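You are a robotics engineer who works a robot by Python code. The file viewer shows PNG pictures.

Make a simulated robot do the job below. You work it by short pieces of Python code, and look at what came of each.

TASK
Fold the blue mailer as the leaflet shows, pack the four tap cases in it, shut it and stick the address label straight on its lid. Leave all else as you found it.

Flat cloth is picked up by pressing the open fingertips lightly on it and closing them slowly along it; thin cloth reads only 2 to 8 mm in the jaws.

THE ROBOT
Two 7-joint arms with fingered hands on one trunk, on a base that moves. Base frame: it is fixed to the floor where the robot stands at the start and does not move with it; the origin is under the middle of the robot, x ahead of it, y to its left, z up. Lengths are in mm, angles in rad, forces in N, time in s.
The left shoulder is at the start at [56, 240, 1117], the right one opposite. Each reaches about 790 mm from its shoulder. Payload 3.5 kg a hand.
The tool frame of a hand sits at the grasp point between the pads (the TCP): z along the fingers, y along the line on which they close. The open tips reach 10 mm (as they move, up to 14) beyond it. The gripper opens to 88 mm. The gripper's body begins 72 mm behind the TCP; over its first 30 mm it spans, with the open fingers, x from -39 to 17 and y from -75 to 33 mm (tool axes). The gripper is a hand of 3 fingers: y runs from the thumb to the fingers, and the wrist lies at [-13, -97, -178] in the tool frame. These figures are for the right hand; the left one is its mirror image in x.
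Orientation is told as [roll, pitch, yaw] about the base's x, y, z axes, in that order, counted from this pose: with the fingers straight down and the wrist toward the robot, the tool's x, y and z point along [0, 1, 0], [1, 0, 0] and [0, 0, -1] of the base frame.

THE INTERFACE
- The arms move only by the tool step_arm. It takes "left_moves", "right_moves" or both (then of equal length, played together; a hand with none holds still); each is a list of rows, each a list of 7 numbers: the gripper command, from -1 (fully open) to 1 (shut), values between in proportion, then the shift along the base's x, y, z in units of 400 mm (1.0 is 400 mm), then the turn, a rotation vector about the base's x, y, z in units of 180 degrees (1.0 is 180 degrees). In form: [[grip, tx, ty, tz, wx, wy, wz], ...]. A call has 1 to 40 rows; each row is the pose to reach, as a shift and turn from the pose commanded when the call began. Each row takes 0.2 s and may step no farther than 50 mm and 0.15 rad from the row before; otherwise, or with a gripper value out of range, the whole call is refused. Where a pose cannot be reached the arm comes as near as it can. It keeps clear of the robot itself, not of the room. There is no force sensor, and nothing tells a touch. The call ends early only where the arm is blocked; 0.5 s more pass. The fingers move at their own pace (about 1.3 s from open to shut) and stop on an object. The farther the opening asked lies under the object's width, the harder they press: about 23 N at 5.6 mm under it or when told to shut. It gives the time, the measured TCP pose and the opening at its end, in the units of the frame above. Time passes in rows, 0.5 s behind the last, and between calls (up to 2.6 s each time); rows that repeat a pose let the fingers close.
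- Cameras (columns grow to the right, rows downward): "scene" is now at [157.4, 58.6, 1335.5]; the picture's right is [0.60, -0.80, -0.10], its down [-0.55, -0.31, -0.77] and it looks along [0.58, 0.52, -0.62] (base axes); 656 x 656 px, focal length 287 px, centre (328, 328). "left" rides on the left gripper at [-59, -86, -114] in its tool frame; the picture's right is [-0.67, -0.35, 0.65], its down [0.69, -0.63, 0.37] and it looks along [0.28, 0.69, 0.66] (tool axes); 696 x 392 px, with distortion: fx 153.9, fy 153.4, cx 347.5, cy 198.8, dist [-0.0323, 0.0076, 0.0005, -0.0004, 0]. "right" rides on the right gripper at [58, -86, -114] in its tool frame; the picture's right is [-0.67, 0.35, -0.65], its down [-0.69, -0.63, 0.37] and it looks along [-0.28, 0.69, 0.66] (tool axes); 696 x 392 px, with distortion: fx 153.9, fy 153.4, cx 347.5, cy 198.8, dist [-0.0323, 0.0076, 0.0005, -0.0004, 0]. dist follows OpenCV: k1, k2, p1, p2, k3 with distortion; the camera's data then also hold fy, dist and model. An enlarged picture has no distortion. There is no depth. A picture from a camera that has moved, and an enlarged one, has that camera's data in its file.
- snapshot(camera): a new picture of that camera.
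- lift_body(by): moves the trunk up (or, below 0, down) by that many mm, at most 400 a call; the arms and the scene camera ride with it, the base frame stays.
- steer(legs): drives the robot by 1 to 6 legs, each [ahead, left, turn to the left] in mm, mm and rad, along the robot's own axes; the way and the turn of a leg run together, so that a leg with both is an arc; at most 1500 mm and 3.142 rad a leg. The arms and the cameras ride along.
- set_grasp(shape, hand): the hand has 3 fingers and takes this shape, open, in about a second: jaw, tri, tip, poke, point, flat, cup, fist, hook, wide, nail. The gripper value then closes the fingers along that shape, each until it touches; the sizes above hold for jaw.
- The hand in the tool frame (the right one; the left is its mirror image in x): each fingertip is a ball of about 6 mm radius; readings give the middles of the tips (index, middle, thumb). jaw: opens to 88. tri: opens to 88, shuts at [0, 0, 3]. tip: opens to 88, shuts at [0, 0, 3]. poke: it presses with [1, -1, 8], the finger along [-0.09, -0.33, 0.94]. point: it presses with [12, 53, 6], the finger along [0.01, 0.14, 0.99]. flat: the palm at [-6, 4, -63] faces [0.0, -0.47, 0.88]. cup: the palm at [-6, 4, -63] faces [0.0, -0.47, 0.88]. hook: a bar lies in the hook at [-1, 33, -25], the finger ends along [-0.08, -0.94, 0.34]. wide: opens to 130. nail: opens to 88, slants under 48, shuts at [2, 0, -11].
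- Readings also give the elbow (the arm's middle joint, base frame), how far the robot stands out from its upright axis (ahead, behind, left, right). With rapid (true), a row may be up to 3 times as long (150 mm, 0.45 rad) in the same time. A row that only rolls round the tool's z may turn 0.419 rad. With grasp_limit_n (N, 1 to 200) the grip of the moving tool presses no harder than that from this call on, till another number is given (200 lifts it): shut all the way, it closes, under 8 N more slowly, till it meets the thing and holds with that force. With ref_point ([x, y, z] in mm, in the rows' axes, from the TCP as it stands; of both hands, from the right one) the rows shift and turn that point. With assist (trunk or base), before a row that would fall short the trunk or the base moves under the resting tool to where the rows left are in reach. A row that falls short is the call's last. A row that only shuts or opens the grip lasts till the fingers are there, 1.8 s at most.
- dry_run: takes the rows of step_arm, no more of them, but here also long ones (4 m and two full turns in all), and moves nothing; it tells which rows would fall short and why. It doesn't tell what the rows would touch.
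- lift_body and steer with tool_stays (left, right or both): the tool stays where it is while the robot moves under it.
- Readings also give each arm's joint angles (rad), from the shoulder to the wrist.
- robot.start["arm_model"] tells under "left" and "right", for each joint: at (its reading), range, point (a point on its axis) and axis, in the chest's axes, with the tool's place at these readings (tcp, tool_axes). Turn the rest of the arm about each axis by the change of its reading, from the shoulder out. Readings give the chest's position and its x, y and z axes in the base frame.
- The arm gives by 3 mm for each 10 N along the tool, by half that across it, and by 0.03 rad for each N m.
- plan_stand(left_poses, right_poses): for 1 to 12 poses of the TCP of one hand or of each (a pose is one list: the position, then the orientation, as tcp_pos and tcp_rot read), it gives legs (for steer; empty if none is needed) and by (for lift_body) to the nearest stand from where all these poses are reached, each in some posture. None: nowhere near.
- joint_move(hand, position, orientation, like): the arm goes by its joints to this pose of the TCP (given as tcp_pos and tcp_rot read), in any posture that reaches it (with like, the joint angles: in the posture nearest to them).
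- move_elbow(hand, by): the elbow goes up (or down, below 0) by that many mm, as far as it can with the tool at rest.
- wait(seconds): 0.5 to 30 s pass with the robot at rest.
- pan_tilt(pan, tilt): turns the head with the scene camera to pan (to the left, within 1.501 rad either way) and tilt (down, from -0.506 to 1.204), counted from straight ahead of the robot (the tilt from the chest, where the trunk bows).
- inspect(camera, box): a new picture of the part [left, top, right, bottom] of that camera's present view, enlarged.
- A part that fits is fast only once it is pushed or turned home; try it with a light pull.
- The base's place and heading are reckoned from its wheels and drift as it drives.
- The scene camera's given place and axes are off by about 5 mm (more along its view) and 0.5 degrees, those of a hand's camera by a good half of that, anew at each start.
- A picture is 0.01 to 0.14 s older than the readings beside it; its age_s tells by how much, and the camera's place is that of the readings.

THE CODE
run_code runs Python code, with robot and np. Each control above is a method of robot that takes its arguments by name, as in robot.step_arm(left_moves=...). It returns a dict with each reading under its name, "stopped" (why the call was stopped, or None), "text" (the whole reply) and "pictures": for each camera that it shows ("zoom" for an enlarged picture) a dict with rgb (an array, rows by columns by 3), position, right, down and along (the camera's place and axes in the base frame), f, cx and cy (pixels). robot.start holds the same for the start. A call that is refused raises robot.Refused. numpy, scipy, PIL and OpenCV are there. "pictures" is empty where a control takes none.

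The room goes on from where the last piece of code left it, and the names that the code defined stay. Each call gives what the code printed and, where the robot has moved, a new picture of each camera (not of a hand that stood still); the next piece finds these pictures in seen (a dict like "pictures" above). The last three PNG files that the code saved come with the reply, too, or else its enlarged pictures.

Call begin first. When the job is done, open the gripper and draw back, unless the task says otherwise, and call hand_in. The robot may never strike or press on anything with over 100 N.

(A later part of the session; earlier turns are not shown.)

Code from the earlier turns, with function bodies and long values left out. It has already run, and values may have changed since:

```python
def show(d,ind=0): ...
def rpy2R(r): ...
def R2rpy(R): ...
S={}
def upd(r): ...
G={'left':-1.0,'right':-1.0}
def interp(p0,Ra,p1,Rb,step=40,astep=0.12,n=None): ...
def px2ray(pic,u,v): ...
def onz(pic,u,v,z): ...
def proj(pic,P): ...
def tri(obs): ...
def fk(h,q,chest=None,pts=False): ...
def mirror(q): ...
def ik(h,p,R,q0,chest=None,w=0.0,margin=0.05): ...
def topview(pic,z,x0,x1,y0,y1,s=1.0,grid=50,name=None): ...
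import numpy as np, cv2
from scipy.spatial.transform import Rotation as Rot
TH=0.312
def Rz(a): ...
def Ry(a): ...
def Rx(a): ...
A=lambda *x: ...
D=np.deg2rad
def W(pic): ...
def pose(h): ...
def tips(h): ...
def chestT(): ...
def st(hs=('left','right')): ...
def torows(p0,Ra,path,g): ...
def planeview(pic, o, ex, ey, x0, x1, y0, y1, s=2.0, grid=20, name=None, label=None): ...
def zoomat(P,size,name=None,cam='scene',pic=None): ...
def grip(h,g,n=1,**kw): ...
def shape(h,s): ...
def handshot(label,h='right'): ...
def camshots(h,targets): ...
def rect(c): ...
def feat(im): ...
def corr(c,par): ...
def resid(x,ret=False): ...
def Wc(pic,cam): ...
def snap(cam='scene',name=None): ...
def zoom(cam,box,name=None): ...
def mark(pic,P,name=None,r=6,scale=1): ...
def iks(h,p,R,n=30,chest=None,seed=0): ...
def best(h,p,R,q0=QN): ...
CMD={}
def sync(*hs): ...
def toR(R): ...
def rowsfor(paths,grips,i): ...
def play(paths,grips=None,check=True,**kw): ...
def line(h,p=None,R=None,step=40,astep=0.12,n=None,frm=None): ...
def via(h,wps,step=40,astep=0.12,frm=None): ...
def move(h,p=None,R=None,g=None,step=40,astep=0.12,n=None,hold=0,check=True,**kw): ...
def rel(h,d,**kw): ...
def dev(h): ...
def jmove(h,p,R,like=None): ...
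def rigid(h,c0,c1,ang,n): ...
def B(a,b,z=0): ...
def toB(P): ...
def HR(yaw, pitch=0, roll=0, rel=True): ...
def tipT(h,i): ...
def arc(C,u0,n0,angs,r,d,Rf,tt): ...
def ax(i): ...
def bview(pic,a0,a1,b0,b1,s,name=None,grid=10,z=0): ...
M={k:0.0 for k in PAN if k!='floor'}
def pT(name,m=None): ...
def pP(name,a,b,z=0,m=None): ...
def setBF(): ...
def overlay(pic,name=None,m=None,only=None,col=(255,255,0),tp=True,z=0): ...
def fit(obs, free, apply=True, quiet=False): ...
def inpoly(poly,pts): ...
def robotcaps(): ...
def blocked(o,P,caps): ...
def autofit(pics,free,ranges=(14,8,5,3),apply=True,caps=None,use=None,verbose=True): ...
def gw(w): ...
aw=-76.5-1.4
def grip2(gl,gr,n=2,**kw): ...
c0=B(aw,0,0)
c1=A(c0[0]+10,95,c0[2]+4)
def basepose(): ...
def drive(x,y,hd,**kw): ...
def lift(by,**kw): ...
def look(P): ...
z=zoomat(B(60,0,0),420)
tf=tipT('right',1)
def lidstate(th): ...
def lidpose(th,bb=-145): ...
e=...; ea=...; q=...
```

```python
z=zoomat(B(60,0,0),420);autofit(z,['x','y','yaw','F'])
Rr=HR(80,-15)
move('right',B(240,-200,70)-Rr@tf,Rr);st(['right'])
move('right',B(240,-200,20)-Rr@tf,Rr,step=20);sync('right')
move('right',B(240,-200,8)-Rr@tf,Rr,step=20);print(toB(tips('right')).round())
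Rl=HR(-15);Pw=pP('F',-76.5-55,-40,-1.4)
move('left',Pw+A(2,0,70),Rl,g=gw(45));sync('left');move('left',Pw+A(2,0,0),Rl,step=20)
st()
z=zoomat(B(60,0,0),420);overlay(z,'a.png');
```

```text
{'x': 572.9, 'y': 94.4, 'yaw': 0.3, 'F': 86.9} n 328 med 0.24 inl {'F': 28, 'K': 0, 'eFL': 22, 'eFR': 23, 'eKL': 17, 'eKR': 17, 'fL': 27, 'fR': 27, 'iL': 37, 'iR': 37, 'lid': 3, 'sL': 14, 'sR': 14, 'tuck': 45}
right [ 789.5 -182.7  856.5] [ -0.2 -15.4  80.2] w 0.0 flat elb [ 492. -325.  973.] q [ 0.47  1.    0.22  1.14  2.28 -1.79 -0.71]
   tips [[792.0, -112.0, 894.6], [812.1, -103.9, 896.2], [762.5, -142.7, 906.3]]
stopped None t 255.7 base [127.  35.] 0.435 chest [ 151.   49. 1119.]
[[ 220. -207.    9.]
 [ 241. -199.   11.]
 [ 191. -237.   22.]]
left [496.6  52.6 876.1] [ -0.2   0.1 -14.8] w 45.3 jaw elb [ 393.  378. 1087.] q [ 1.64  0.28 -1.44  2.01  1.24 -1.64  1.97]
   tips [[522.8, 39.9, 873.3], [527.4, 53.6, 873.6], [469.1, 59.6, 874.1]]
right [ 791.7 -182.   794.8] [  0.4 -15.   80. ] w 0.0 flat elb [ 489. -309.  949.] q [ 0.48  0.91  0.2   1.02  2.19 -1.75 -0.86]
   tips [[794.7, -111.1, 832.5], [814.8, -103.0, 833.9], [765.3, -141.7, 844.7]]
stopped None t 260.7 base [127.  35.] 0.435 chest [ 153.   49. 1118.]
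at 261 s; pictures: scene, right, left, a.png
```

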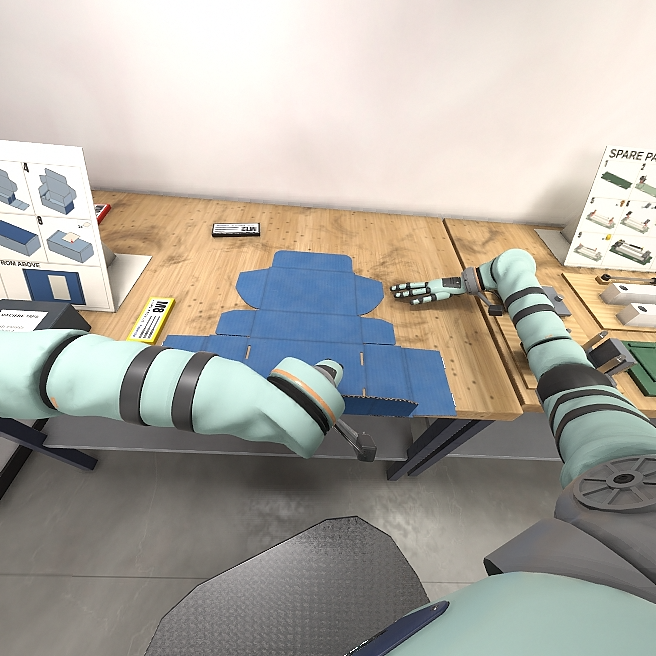

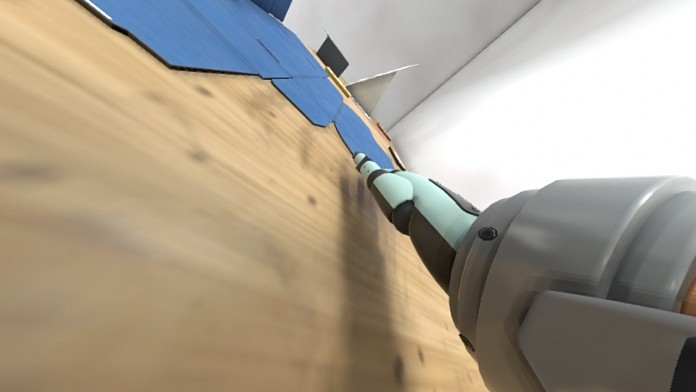

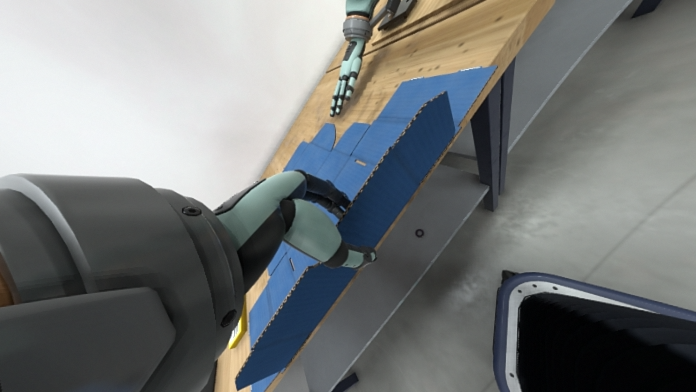

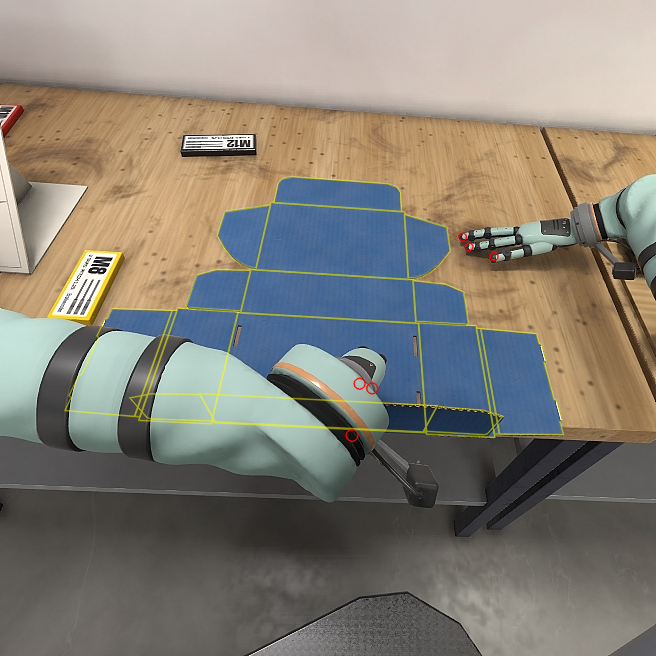

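```python
grip('left',1,2,grasp_limit_n=18)
def about(h,C,axis,ang,n,frm=None):
    p,R=frm or CMD[h];axis=np.array(axis,float)/np.linalg.norm(axis);out=[]
    for i in range(1,n+1):
        Q=Rot.from_rotvec(axis*D(ang)*i/n).as_matrix();out.append((C+Q@(p-C),Q@R))
    return out
L0=CMD['left'];Cx=B(71,282,-3);axx=B(370,95,-3)-Cx
pa=about('left',Cx,-axx,11,8);print(pa[-1][0]-L0[0])
if pa[-1][0][2]<L0[0][2]: pa=about('left',Cx,axx,11,8)
play({'left':pa});print(dev('left'))
z=zoomat(B(60,0,0),420);overlay(z,'a.png');
z=zoomat(B(240,-180,20),160,cam='right');mark(z,tips('right'),'b.png');
```

```text
[ 9.06169545 14.67455516 66.07756981]
(array([ 1.2, -1.7,  0.1]), array([-0.3,  0. , -0.1]))
at 265 s; pictures: scene, left, a.png, b.png
```

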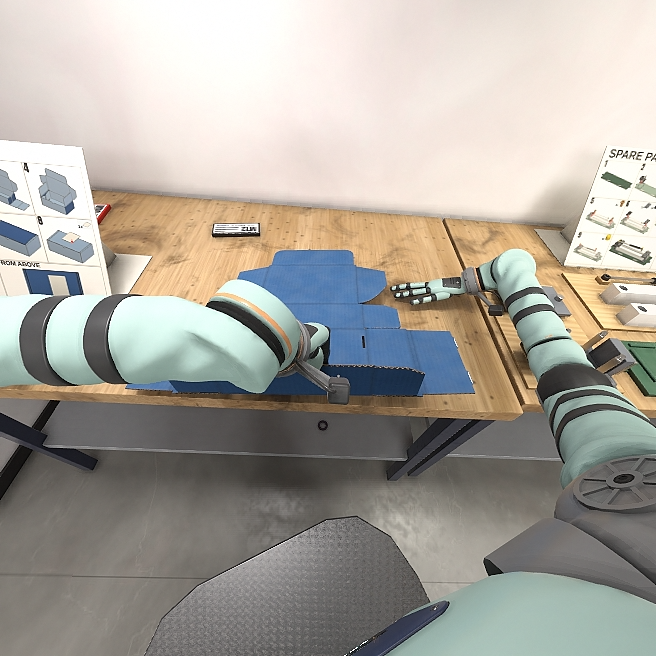

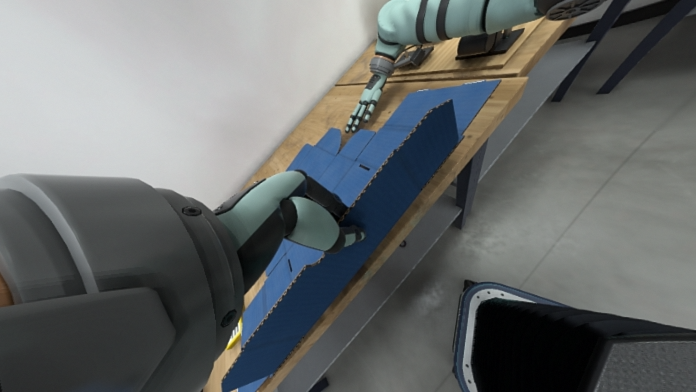

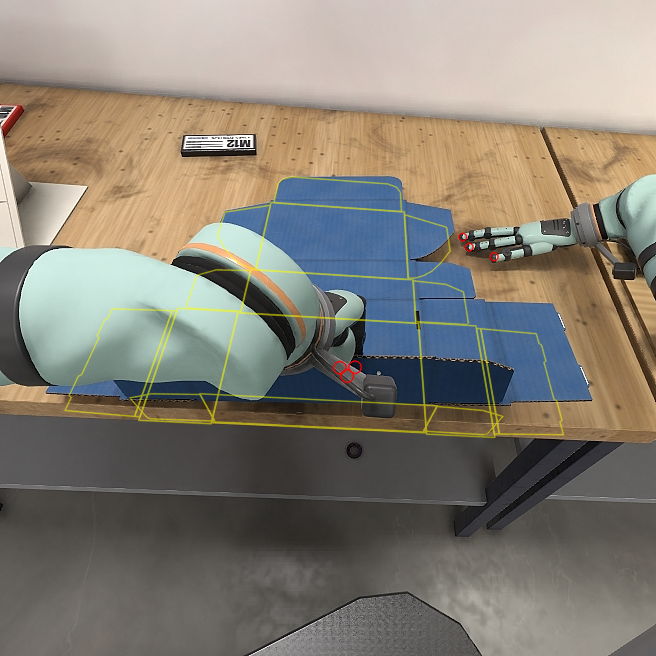

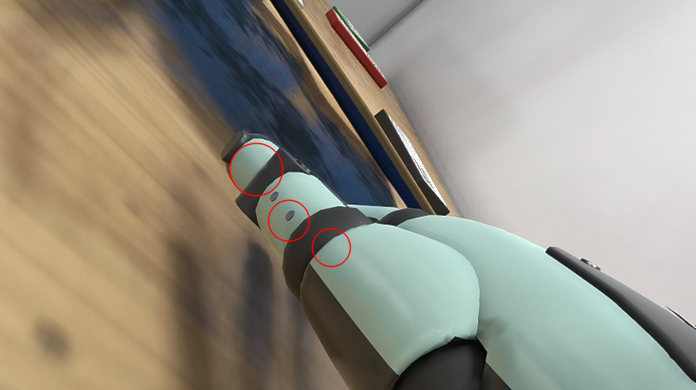

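```python
Mflat=dict(M)
zA=zoomat(B(60,0,0),420)
M.update(z=860,roll=-7,pitch=7,x=576,y=100,K=3,lid=3)
fit([(zA,'iR',70.8,-282.3,561,303),(zA,'iR',-70.8,-282.3,591,400),(zA,'fR',273,-179,452,209),(zA,'eKR',137,-190,471,270),(zA,'floor',40.5,-114.8,418,320),(zA,'eFR',-137,-190,514,368),(zA,'iL',-70.8,282.3,47,392),(zA,'fL',273,179,224,211),(zA,'lid',304,-110.5,406,203)],['x','y','z','yaw','pitch','roll'])
autofit(zA,['x','y','z','yaw','pitch','roll','K','lid','F']);overlay(zA,'a.png')
print(pP('fR',219,-179),pP('fR',273,-179),pP('fR',246,-111),pP('tuck',376,84),pP('tuck',376,-84),pP('iL',70,282))
print(tips('right').round())
```

```text
{'x': np.float64(573.6), 'y': np.float64(100.6), 'z': np.float64(873.9), 'yaw': np.float64(-1.3), 'pitch': np.float64(9.7), 'roll': np.float64(-6.1)} res [10.8  2.6  1.   1.1  1.2  1.3  1.   2.1  8.2]
{'x': 574.7, 'y': 100.1, 'z': 872.5, 'yaw': -0.9, 'pitch': 8.7, 'roll': -5.9, 'K': 2.8, 'lid': 0.5, 'F': 85.6} n 180 med 0.2 inl {'F': 3, 'eFR': 25, 'eKR': 16, 'fR': 27, 'iR': 37, 'lid': 3, 'sR': 14, 'tuck': 45}
[792.02176117 -80.57594144 864.80226941] [845.77496626 -81.096071   859.67173263] [818.89364633 -13.187756   855.32945297] [948.28598262 179.55138602 823.16975086] [948.29763735  12.4204149  840.23545782] [643.87019588 379.58491904 833.21015031]
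[[ 795. -111.  832.]
 [ 815. -103.  834.]
 [ 765. -142.  845.]]
at 265 s; pictures: a.png
```

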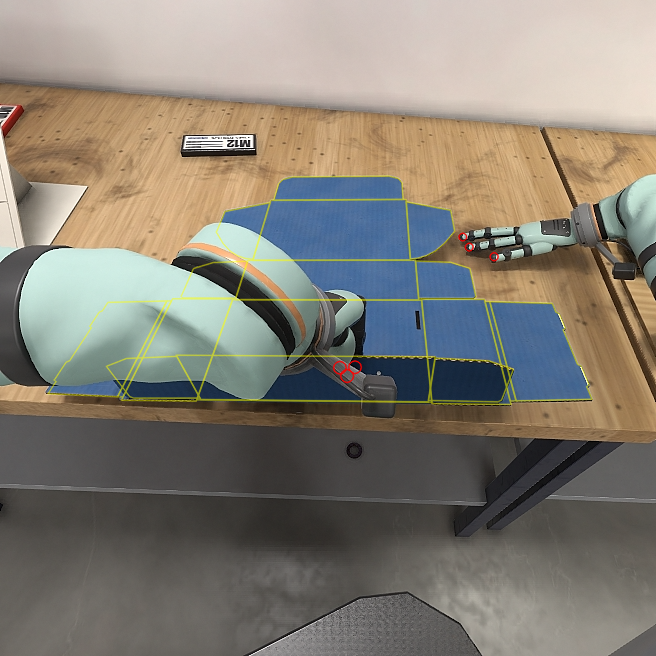

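```python
M.update(Mflat);setBF()
move('right',B(250,-140,8)-Rr@tf,Rr,step=15);print(dev('right'))
play({'left':(about('left',Cx,-axx,11,8,frm=L0) if about('left',Cx,-axx,11,8,frm=L0)[-1][0][2]>L0[0][2] else about('left',Cx,axx,11,8,frm=L0))[::-1][1:-1]+[(L0[0]+A(0,0,6),L0[1])]})
grip('left',gw(50),2,grasp_limit_n=200)
rel('left',[0,0,65],step=20)
z=zoomat(B(60,0,0),420);overlay(z,'a.png');
move('left',B(0,10,115),HR(-65),g=-0.6)
move('left',B(0,10,40),HR(-65));sync('left')
move('left',B(0,10,12),HR(-65),step=8,check=False);move('left',B(0,10,4),HR(-65),check=False);print(dev('left'),toB(tips('left')).round())
M.update(K=6,lid=4,fR=4)
z=zoomat(B(60,0,0),420);autofit(z,['x','y','yaw','K','lid','fR','F']);overlay(z,'b.png');st()
```

```text
(array([ 0.2, -0.3, -0.2]), array([ 0. ,  0.4, -0.2]))
(array([-0.2,  0.8,  4.8]), array([-0.1, -0.3,  0. ])) [[ 13. -29.   5.]
 [ 26. -22.   7.]
 [-17.  49.   5.]]
{'x': 570.4, 'y': 95.9, 'yaw': 1.0, 'K': 6.5, 'lid': 1.8, 'fR': 11.7, 'F': 87.9} n 234 med 0.21 inl {'F': 20, 'eFL': 21, 'eFR': 25, 'eKR': 17, 'fL': 13, 'fR': 19, 'iL': 5, 'iR': 37, 'lid': 3, 'sL': 12, 'sR': 14, 'tuck': 45}
left [572.6 105.2 831.8] [  0.2  -0.2 -64.6] w 71.2 jaw elb [ 354.  411. 1014.] q [ 1.32  0.36 -1.17  1.56  1.61 -1.14  0.11]
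   tips [[585.9, 65.6, 827.6], [598.7, 72.0, 829.8], [555.3, 143.4, 827.9]]
right [ 799.8 -121.3  794.8] [  0.4 -15.   80. ] w 0.0 flat elb [ 500. -280.  937.] q [ 0.56  0.83  0.16  1.07  2.07 -1.68 -0.8 ]
   tips [[803.4, -48.7, 832.6], [822.7, -45.4, 828.9], [773.3, -81.0, 844.7]]
stopped None t 276.5 base [127.  35.] 0.435 chest [ 151.   49. 1119.]
at 276 s; pictures: scene, right, left, a.png, b.png
```

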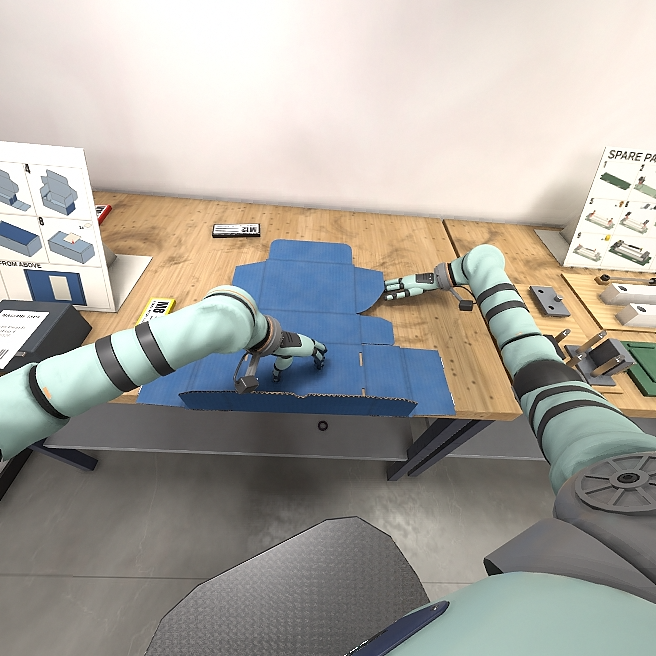

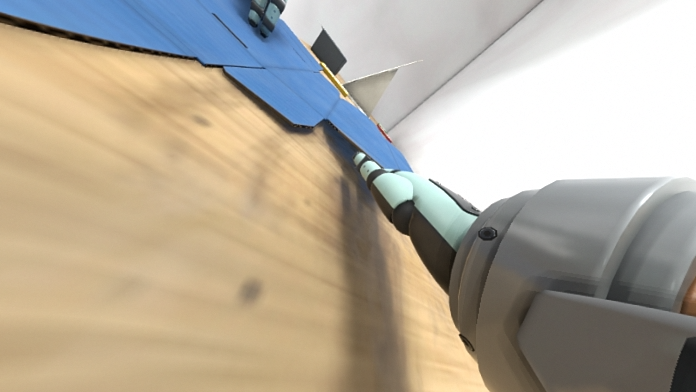

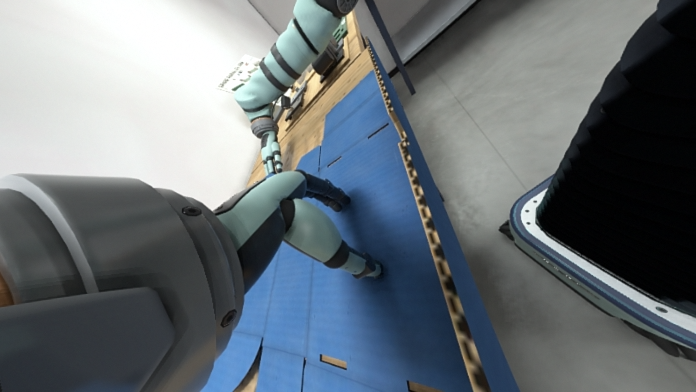

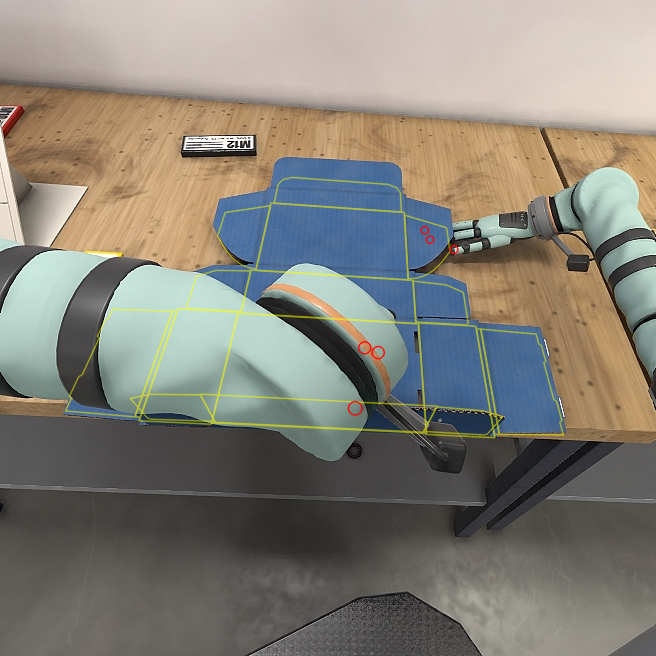

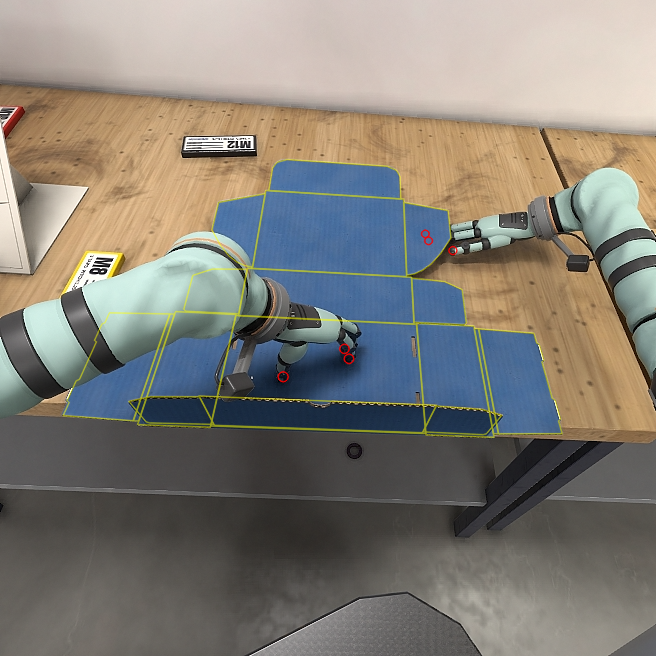

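```python
def lidpose(th):
    m=dict(M);e=min(th,37)/37;m.update(K=th,lid=18*e,fR=0)
    bb=np.interp(th,[5,12,24],[-140,-125,-95]);P=pP('lid',245,bb,-10,m)
    pit=np.interp(th,[5,12,24,35],[-15,-27,-37,-43]);ro=max(0,th+m['lid']-18)
    R=Rot.from_rotvec(-ax(1)*D(ro)).as_matrix()@HR(82,pit)
    return P-R@tf,R
q=np.array(S['right_joint angles'])
for th in (6,9,12,18,24,30,37,45,55,70,85,95):
    p,R=lidpose(th);q,e,ea=ik('right',p,R,q,w=1,margin=0.1);_,_,P,_=fk('right',q,pts=True)
    print(th,(p+R@tf).round(),q.round(2),round(e,1),'elb',P[3].round(),'wr',P[5].round(),'cam',(p+R@A(58,-86,-114)).round())
print(robot.dry_run(**rowsfor({'right':via('right',[lidpose(t) for t in (7,9,12,15,18,21,24,27,30,34,38,42,45)])},None,0))['text'])
```

```text
6 [818. -37. 835.] [ 0.58  0.81  0.15  1.03  2.1  -1.71 -0.84] 0.0 elb [ 508. -277.  939.] wr [ 795. -260.  940.] cam [ 728. -223.  882.]
9 [816. -31. 846.] [ 0.58  0.78  0.19  1.02  2.16 -1.71 -0.87] 0.0 elb [ 505. -272.  933.] wr [ 792. -262.  930.] cam [ 726. -220.  875.]
12 [814. -25. 857.] [ 0.57  0.75  0.22  1.01  2.21 -1.71 -0.9 ] 0.0 elb [ 502. -267.  926.] wr [ 789. -262.  920.] cam [ 724. -215.  868.]
18 [808. -10. 879.] [ 0.53  0.68  0.3   1.11  2.19 -1.64 -1.04] 0.0 elb [ 489. -260.  909.] wr [ 776. -252.  916.] cam [ 720. -200.  858.]
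24 [798.   5. 899.] [ 0.52  0.61  0.36  1.16  2.2  -1.61 -1.2 ] 0.0 elb [ 481. -246.  895.] wr [ 768. -240.  909.] cam [ 720. -184.  848.]
30 [787.   5. 918.] [ 0.51  0.57  0.42  1.21  2.24 -1.63 -1.34] 0.0 elb [ 475. -240.  887.] wr [ 761. -240.  910.] cam [ 722. -182.  845.]
37 [770.   5. 938.] [ 0.5   0.53  0.48  1.27  2.28 -1.66 -1.48] 0.0 elb [ 468. -234.  880.] wr [ 753. -241.  915.] cam [ 726. -180.  846.]
45 [753.   4. 954.] [ 0.47  0.5   0.51  1.38  2.27 -1.65 -1.55] 0.0 elb [ 458. -233.  872.] wr [ 739. -241.  928.] cam [ 722. -180.  856.]
55 [728.   4. 970.] [ 0.43  0.46  0.56  1.51  2.27 -1.66 -1.64] 0.0 elb [ 444. -231.  862.] wr [ 720. -241.  942.] cam [ 715. -180.  868.]
70 [687.   3. 985.] [ 0.37  0.38  0.62  1.69  2.29 -1.69 -1.79] 0.0 elb [ 420. -224.  848.] wr [ 686. -242.  955.] cam [ 701. -181.  882.]
85 [643.   2. 989.] [ 0.31  0.29  0.67  1.85  2.34 -1.74 -1.96] 0.0 elb [ 393. -213.  834.] wr [ 651. -242.  959.] cam [ 683. -181.  893.]
95 [614.   2. 986.] [ 0.27  0.23  0.7   1.93  2.39 -1.79 -2.08] 0.0 elb [ 374. -205.  826.] wr [ 627. -243.  956.] cam [ 670. -181.  897.]
every row is in reach
right fingertips at the last pose, as now bent (base frame): [[706.0, 225.0, 938.0], [717.0, 235.0, 951.0], [701.0, 187.0, 912.0]]
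at 276 s; pictures: scene
```

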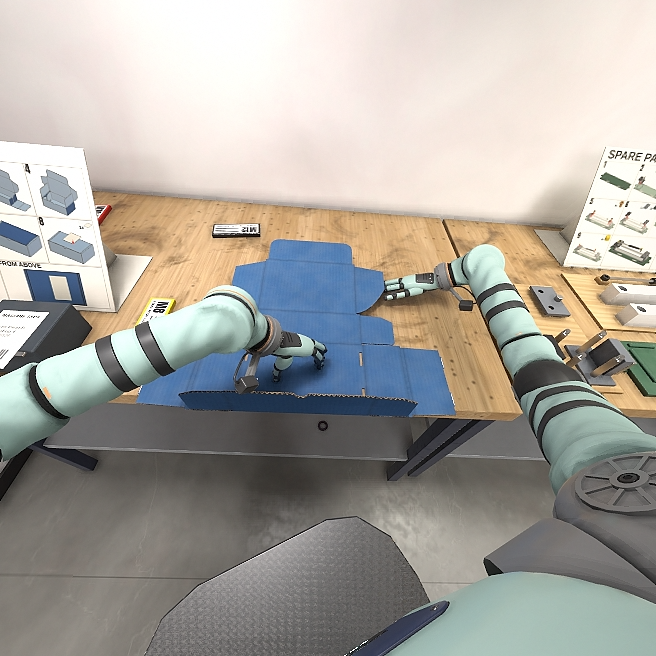

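```python
def lidpose(th):
    m=dict(M);e=min(th,37)/37;m.update(K=th,lid=18*e,fR=0)
    bb=np.interp(th,[5,12,28],[-140,-125,-97]);P=pP('lid',245,bb,-10,m)
    pit=np.interp(th,[5,12,24,37,55],[-15,-24,-31,-36,-41]);ro=max(0,th+m['lid']-22)
    R=Rot.from_rotvec(-ax(1)*D(ro)).as_matrix()@HR(82,pit)
    return P-R@tf,R
def elbow(h): return Rz(-TH)@np.array(S[h+'_elbow'])
def up_elbow(h,by):
    c=CMD[h];r=upd(robot.move_elbow(hand=h,by=by));print(h,'elbow',elbow(h).round(),r['stopped'],dev(h))
up_elbow('right',60)
for seg in ((7,9,12,15,18),(21,24,27,30),(34,38,42,45)):
    play({'right':via('right',[lidpose(t) for t in seg])});print(seg[-1],elbow('right').round(),dev('right'),dev('left'))
    if elbow('right')[2]<930: up_elbow('right',60)
M.update(K=42,lid=15,fR=15)
z=zoomat(B(60,0,60),420);autofit(z,['x','y','yaw','K','lid','fR','tuck'],ranges=(25,14,8,4));overlay(z,'b.png');st()
```

```text
right elbow [ 513. -321. 1000.] None (array([-1.5,  1. ,  0. ]), array([-0.3,  0.1,  0.2]))
18 [ 495. -317.  971.] (array([-1.7, -0.7, -0.6]), array([-0.1,  0.1,  0. ])) (array([-0.9, -1.2,  4.8]), array([-0. , -0.2,  0. ]))
30 [ 472. -322.  943.] (array([ 0.4, -0.4, -0.6]), array([-0.3,  0.3, -0.1])) (array([-1. , -1. ,  4.8]), array([-0.1, -0.3,  0. ]))
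45 [ 446. -316.  916.] (array([ 0.3, -2.5, -1.2]), array([-0.3,  0.3, -0.3])) (array([-1. , -1. ,  4.7]), array([-0.1, -0.3,  0. ]))
right elbow [ 460. -357.  977.] None (array([ 1.4, -0.5, -1.7]), array([-0.3,  0.2, -0.2]))
{'x': 570.1, 'y': 96.6, 'yaw': 1.4, 'K': 56.1, 'lid': 4.3, 'fR': 6.9, 'tuck': 2.5} n 252 med 0.3 inl {'F': 19, 'K': 1, 'eFL': 21, 'eFR': 25, 'eKR': 16, 'fL': 15, 'fR': 27, 'iL': 5, 'iR': 37, 'lid': 3, 'sL': 11, 'sR': 14, 'tuck': 43}
left [571.7 103.4 831.7] [  0.2  -0.2 -64.6] w 70.3 jaw elb [ 349.  416. 1013.] q [ 1.32  0.36 -1.17  1.56  1.61 -1.13  0.1 ]
   tips [[584.1, 65.0, 827.6], [597.6, 71.8, 829.5], [555.0, 138.9, 828.9]]
right [784.7 -56.  892. ] [-50.  -32.4 113.2] w 80.6 flat elb [ 460. -357.  977.] q [ 0.3   1.1  -0.14  1.49  2.81 -0.93 -2.  ]
   tips [[739.1, -5.4, 938.5], [756.7, 3.0, 950.6], [721.1, -38.8, 916.9]]
stopped None t 283.1 base [127.  35.] 0.435 chest [ 151.   48. 1119.]
at 283 s; pictures: scene, right, b.png
```

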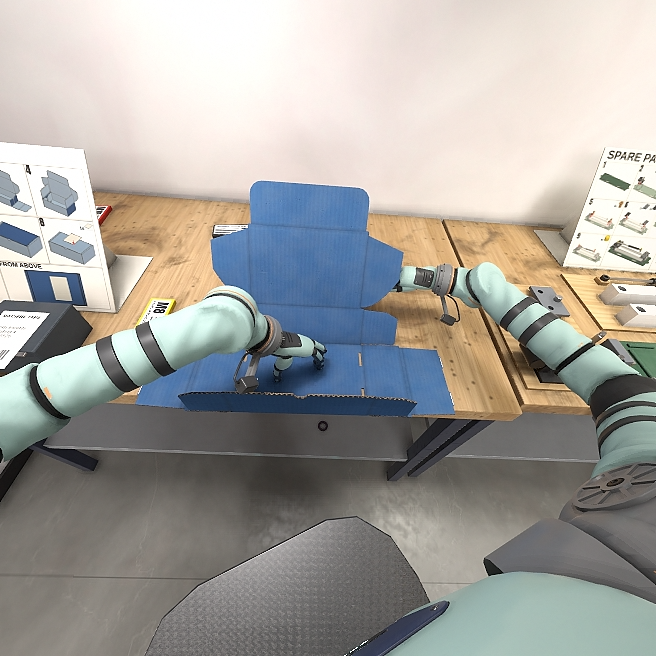

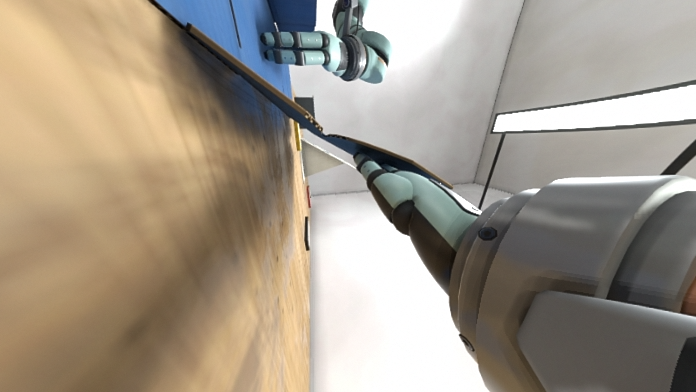

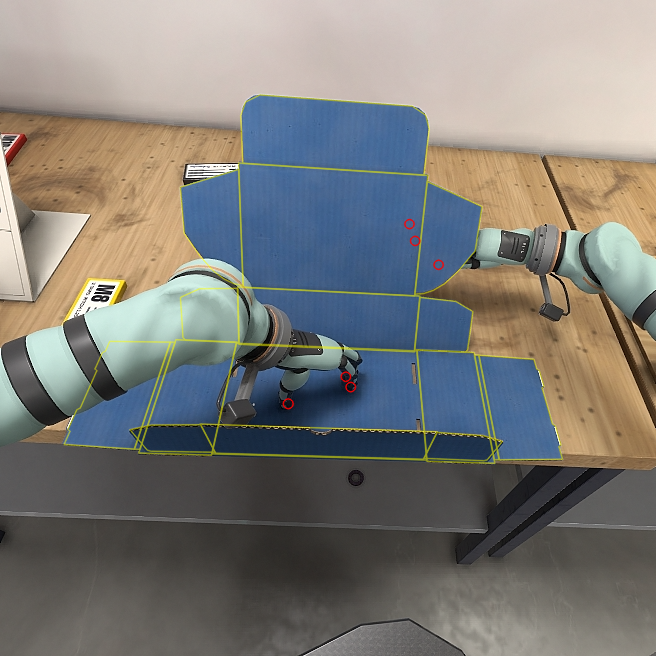

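```python
def lidpose(th,dl=22):
    m=dict(M);m.update(K=th,lid=5,fR=0)
    P=pP('lid',245,-97,-10,m)
    pit=np.interp(th,[45,65],[-38,-41]);ro=np.interp(th,[55,100,135],[41,82,112])
    R=Rot.from_rotvec(-ax(1)*D(ro)).as_matrix()@HR(82,pit)
    return P-R@tf,R
for seg in ((58,63,68,73,78),(83,88,93,98,102)):
    play({'right':via('right',[lidpose(t) for t in seg])});print(seg[-1],elbow('right').round(),S['right_joint angles'],dev('right'),dev('left'))
M.update(K=100,lid=5,fR=7)
z=zoomat(B(20,0,120),460);autofit(z,['x','y','yaw','K','lid','fR','tuck'],ranges=(25,14,8,4));overlay(z,'b.png');st()
```

```text
78 [ 407. -348.  922.] [0.127, 0.859, 0.222, 1.747, 2.559, -1.052, -2.072] (array([-0.4, -0.3, -0.9]), array([-0.4,  0.1, -0.1])) (array([-1.1, -1. ,  4.7]), array([-0.1, -0.3,  0. ]))
102 [ 347. -337.  883.] [-0.017, 0.665, 0.372, 1.976, 2.501, -1.115, -2.349] (array([-0.3, -1.2,  0.1]), array([-0. ,  0.1, -0.7])) (array([ 0.1, -0.9,  5.4]), array([-0.1, -0.3, -0.1]))
{'x': 568.7, 'y': 96.8, 'yaw': 0.6, 'K': 104.0, 'lid': 2.8, 'fR': 16.0, 'tuck': 0.4} n 210 med 0.23 inl {'F': 20, 'eFL': 20, 'eFR': 25, 'eKR': 8, 'fR': 24, 'iL': 5, 'iR': 37, 'lid': 1, 'sL': 12, 'sR': 12, 'tuck': 42}
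left [572.9 103.4 832.4] [  0.2  -0.2 -64.7] w 70.6 jaw elb [ 349.  416. 1013.] q [ 1.32  0.36 -1.17  1.56  1.61 -1.13  0.1 ]
   tips [[585.2, 65.0, 828.3], [596.7, 72.0, 829.4], [555.4, 141.1, 829.4]]
right [680.8 -54.1 963.3] [-90.4 -10.2 131.3] w 80.6 flat elb [ 347. -337.  883.] q [-0.02  0.66  0.37  1.98  2.5  -1.12 -2.35]
   tips [[614.3, -7.1, 968.8], [615.7, 0.7, 988.1], [616.5, -39.9, 938.1]]
stopped None t 286.0 base [127.  35.] 0.435 chest [ 150.   49. 1120.]
at 286 s; pictures: scene, right, b.png
```

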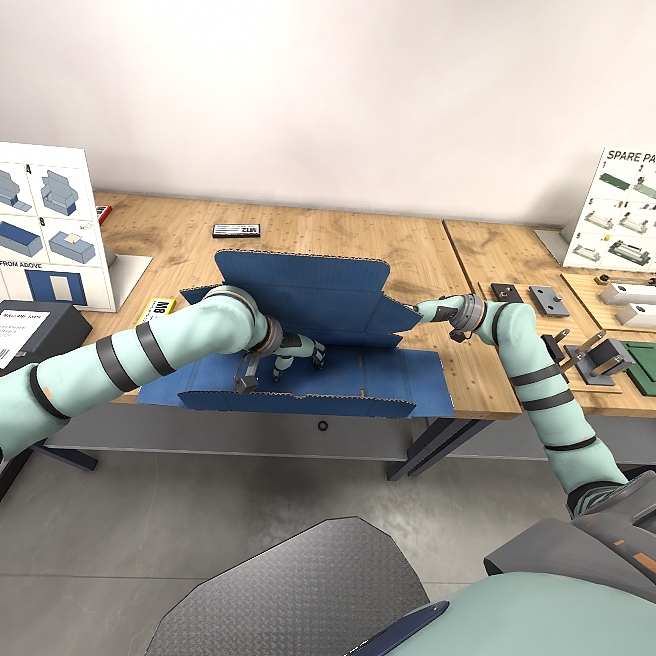

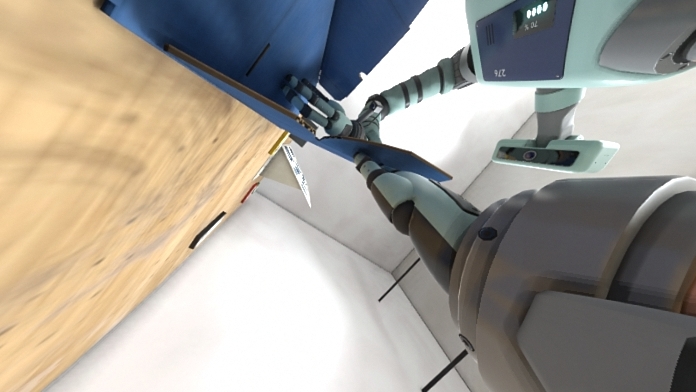

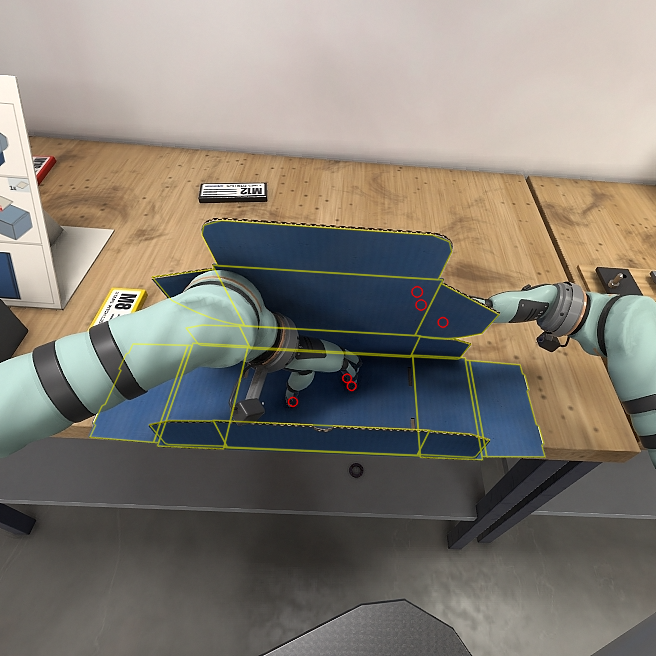

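```python
play({'right':via('right',[lidpose(t) for t in (96,90,84,78,72,66,60,56)])});print(elbow('right').round())
M.update(K=65,lid=0,fR=3)
z=zoomat(B(40,0,100),460);autofit(z,['x','y','yaw','K','lid','fR','tuck'],ranges=(25,14,8,4));overlay(z,'a.png')
rel('left',[0,0,15])
play({'left':via('left',[(B(-5,30,50),HR(-80)),(B(-12,200,50),HR(-90)),(B(-12,200,22),HR(-90))])},grips={'left':[-1]});sync('left')
move('left',B(-12,200,11),HR(-90),check=False);move('left',B(-12,200,3),HR(-90),check=False);print(dev('left'),toB(tips('left')).round())
z=zoomat(B(40,0,100),460);autofit(z,['x','y','yaw','K','lid','fR','tuck']);overlay(z,'b.png');st()
```

```text
[ 440. -335.  927.]
{'x': 568.9, 'y': 96.9, 'yaw': 0.6, 'K': 61.5, 'lid': 1.1, 'fR': 4.8, 'tuck': 1.0} n 242 med 0.41 inl {'F': 19, 'K': 1, 'eFL': 20, 'eFR': 25, 'eKR': 16, 'fL': 15, 'fR': 24, 'iL': 5, 'iR': 37, 'lid': 2, 'sL': 11, 'sR': 13, 'tuck': 41}
(array([-0. , -0.5,  6.4]), array([-0.9, -0.1,  0.1])) [[-17. 151.   8.]
 [ -3. 149.   7.]
 [-12. 250.   8.]]
{'x': 568.7, 'y': 96.7, 'yaw': 0.6, 'K': 61.1, 'lid': 1.3, 'fR': 5.9, 'tuck': 1.3} n 300 med 0.36 inl {'F': 28, 'K': 1, 'eFL': 25, 'eFR': 25, 'eKL': 16, 'eKR': 16, 'fL': 23, 'fR': 24, 'iL': 20, 'iR': 37, 'lid': 2, 'sL': 13, 'sR': 13, 'tuck': 41}
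left [554.7 296.2 832.4] [  0.1  -0.9 -89.3] w 80.9 jaw elb [ 294.  496. 1013.] q [ 1.2   0.66 -0.97  1.4   2.25 -1.56 -0.73]
   tips [[550.6, 248.1, 830.6], [564.8, 246.0, 830.1], [554.4, 346.4, 830.7]]
right [774.1 -54.6 899.8] [-52.  -32.8 114.9] w 80.6 flat elb [ 442. -332.  926.] q [ 0.26  0.88  0.13  1.52  2.52 -1.12 -1.75]
   tips [[728.1, -3.8, 948.1], [743.0, 2.0, 959.1], [709.2, -40.2, 923.3]]
stopped None t 293.6 base [127.  35.] 0.435 chest [ 149.   49. 1120.]
at 294 s; pictures: scene, right, left, a.png, b.png
```

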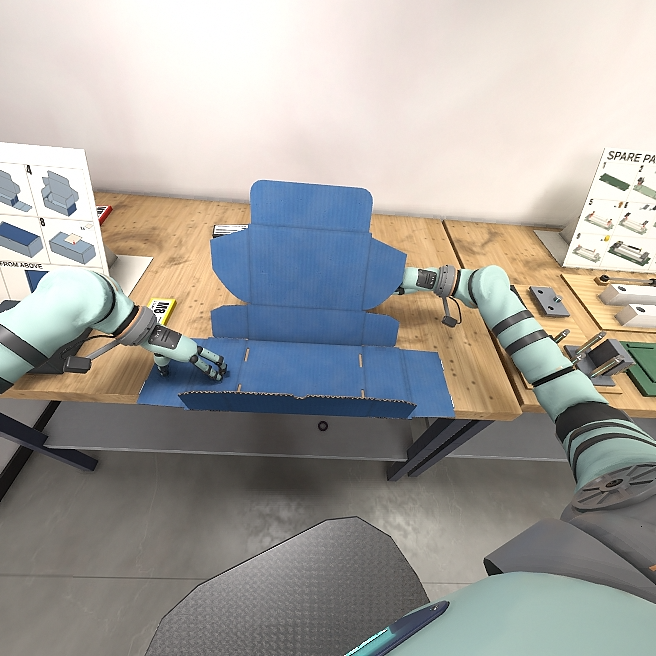

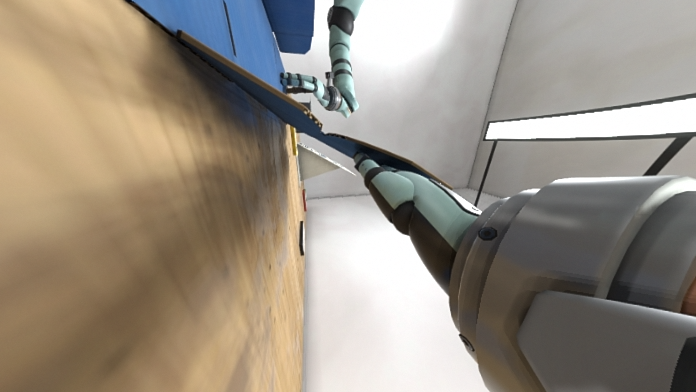

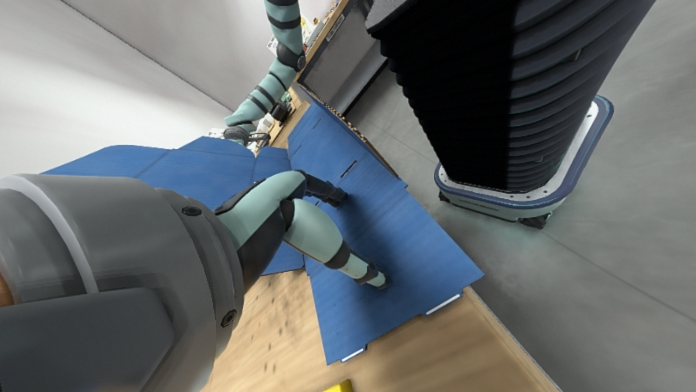

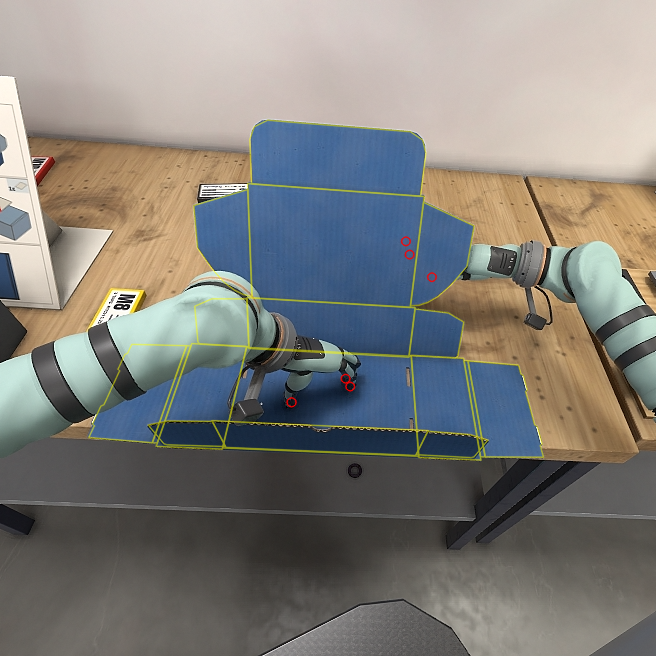

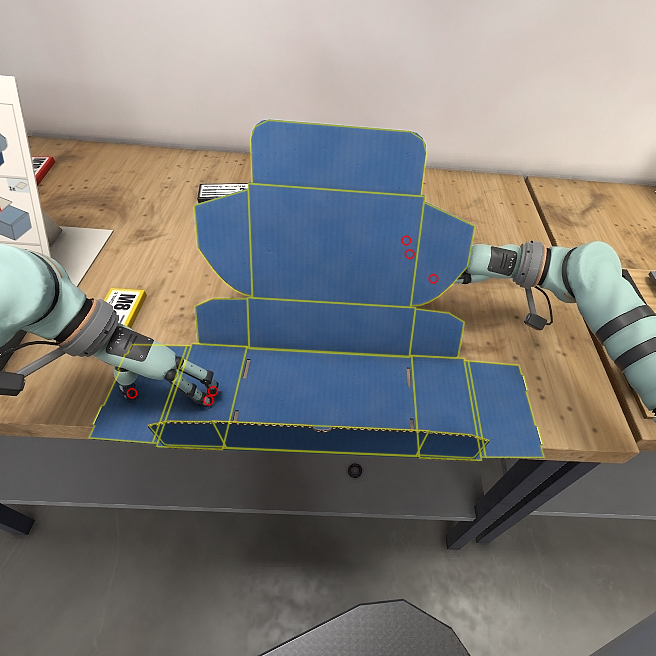

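```python
def lidpose(th):
    m=dict(M);m.update(K=th,lid=3,fR=0)
    P=pP('lid',245,-97,-10,m)
    pit=np.interp(th,[45,65],[-38,-41]);ro=np.interp(th,[55,100,135],[41,82,108])
    R=Rot.from_rotvec(-ax(1)*D(ro)).as_matrix()@HR(82,pit)
    return P-R@tf,R
for seg in (range(60,106,5),range(110,129,3)):
    play({'right':via('right',[lidpose(t) for t in seg])});print(seg[-1],elbow('right').round(),S['right_joint angles'],dev('right'),dev('left'))
M.update(K=128,lid=3,fR=16)
z=zoomat(B(-20,0,120),460);autofit(z,['x','y','yaw','K','lid','fR'],ranges=(25,14,8,4));overlay(z,'a.png')
play({'right':via('right',[lidpose(t) for t in range(124,74,-4)])})
M.update(K=88,lid=0,fR=3)
z=zoomat(B(20,0,120),460);autofit(z,['x','y','yaw','K','lid','fR'],ranges=(25,14,8,4));overlay(z,'b.png');
```

```text
105 [ 341. -319.  864.] [-0.012, 0.574, 0.422, 2.009, 2.44, -1.189, -2.306] (array([ 1.2, -1.2, -0.6]), array([-0.1,  0.3, -0.3])) (array([-1.4,  0.9,  4. ]), array([-0.9, -0.1,  0. ]))
128 [ 280. -295.  846.] [-0.131, 0.389, 0.463, 2.114, 2.501, -1.342, -2.621] (array([ 0. ,  0. , -0.2]), array([ 0. , -0. , -0.1])) (array([-1.4,  0.7,  4.2]), array([-1.1, -0.1,  0. ]))
{'x': 559.5, 'y': 95.0, 'yaw': -2.6, 'K': 129.2, 'lid': 1.3, 'fR': 16.0} n 208 med 0.19 inl {'F': 28, 'eFL': 22, 'eFR': 22, 'fL': 12, 'iL': 21, 'iR': 27, 'lid': 2, 'sL': 19, 'sR': 11, 'tuck': 38}
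{'x': 556.6, 'y': 95.1, 'yaw': -3.6, 'K': 91.9, 'lid': 1.2, 'fR': 7.6} n 304 med 0.27 inl {'F': 28, 'eFL': 21, 'eFR': 23, 'eKL': 19, 'eKR': 25, 'fL': 27, 'fR': 27, 'iL': 21, 'iR': 35, 'lid': 3, 'sL': 13, 'sR': 13, 'tuck': 45}
at 306 s; pictures: scene, right, a.png, b.png
```

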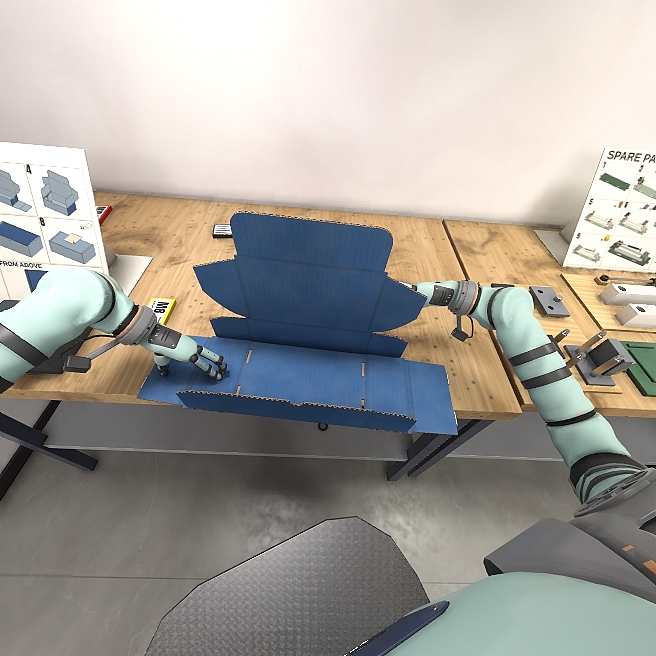

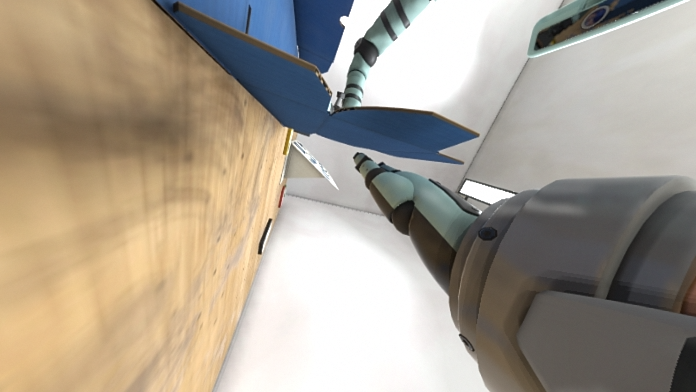

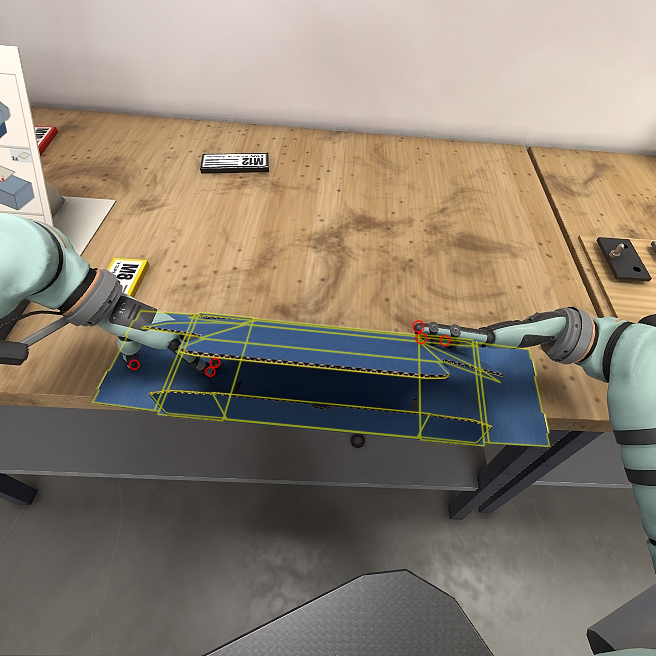

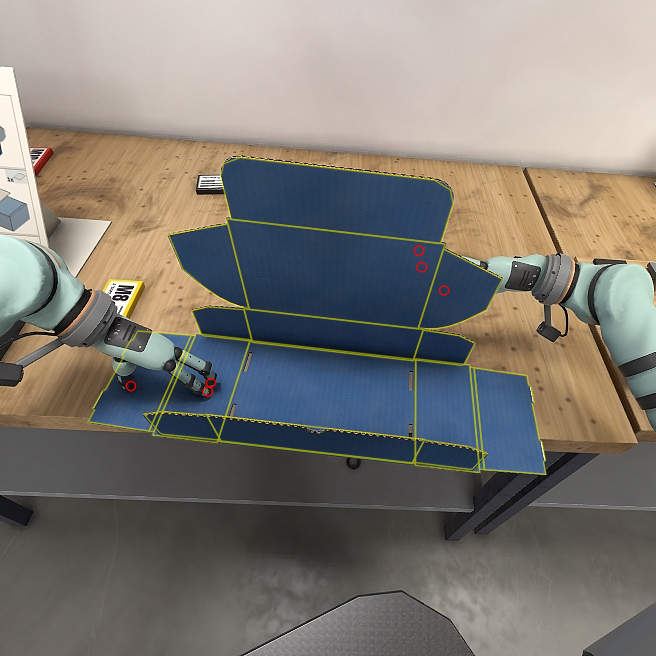

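```python
rel('right',[10,-70,30],step=20)
move('right',[680,-230,990],HR(60,-15));shape('right','jaw')
rel('left',[0,0,60]);move('left',[540,340,950],HR(-50))
drive(70,120,-2,tool_stays='both');st()
look([600,95,850])
z=zoomat(B(10,0,100),460);autofit(z,['x','y','yaw','K','F','lid','fR','fL']);overlay(z,'b.png');
```

```text
base [106.  56.] 17.6
left [538.1 340.1 950.6] [ -0.   -0.1 -53.8] w 81.1 jaw elb [ 249.  579. 1098.] q [ 1.25  1.15 -0.9   1.89  2.05 -1.25  0.04]
   tips [[562.6, 298.6, 948.2], [574.9, 304.7, 946.8], [508.2, 379.8, 949.9]]
right [ 680.4 -229.2  990.2] [  0.3 -14.9  56.5] w 84.7 jaw elb [ 338. -431. 1170.] q [-0.56  1.73  0.62  1.7   2.7  -0.9  -0.72]
   tips [[703.0, -185.7, 1001.7], [714.7, -192.4, 999.9], [652.0, -270.0, 975.9]]
stopped None t 318.2 base [106.  56.] 0.308 chest [ 134.   67. 1117.]
{'x': 556.8, 'y': 95.3, 'yaw': -3.6, 'K': 92.0, 'F': 87.5, 'lid': 1.1, 'fR': 7.3, 'fL': 0.6} n 305 med 0.19 inl {'F': 28, 'eFL': 19, 'eFR': 23, 'eKL': 19, 'eKR': 16, 'fL': 27, 'fR': 27, 'iL': 33, 'iR': 35, 'lid': 3, 'sL': 13, 'sR': 12, 'tuck': 45}
at 320 s; pictures: scene, right, left, b.png
```

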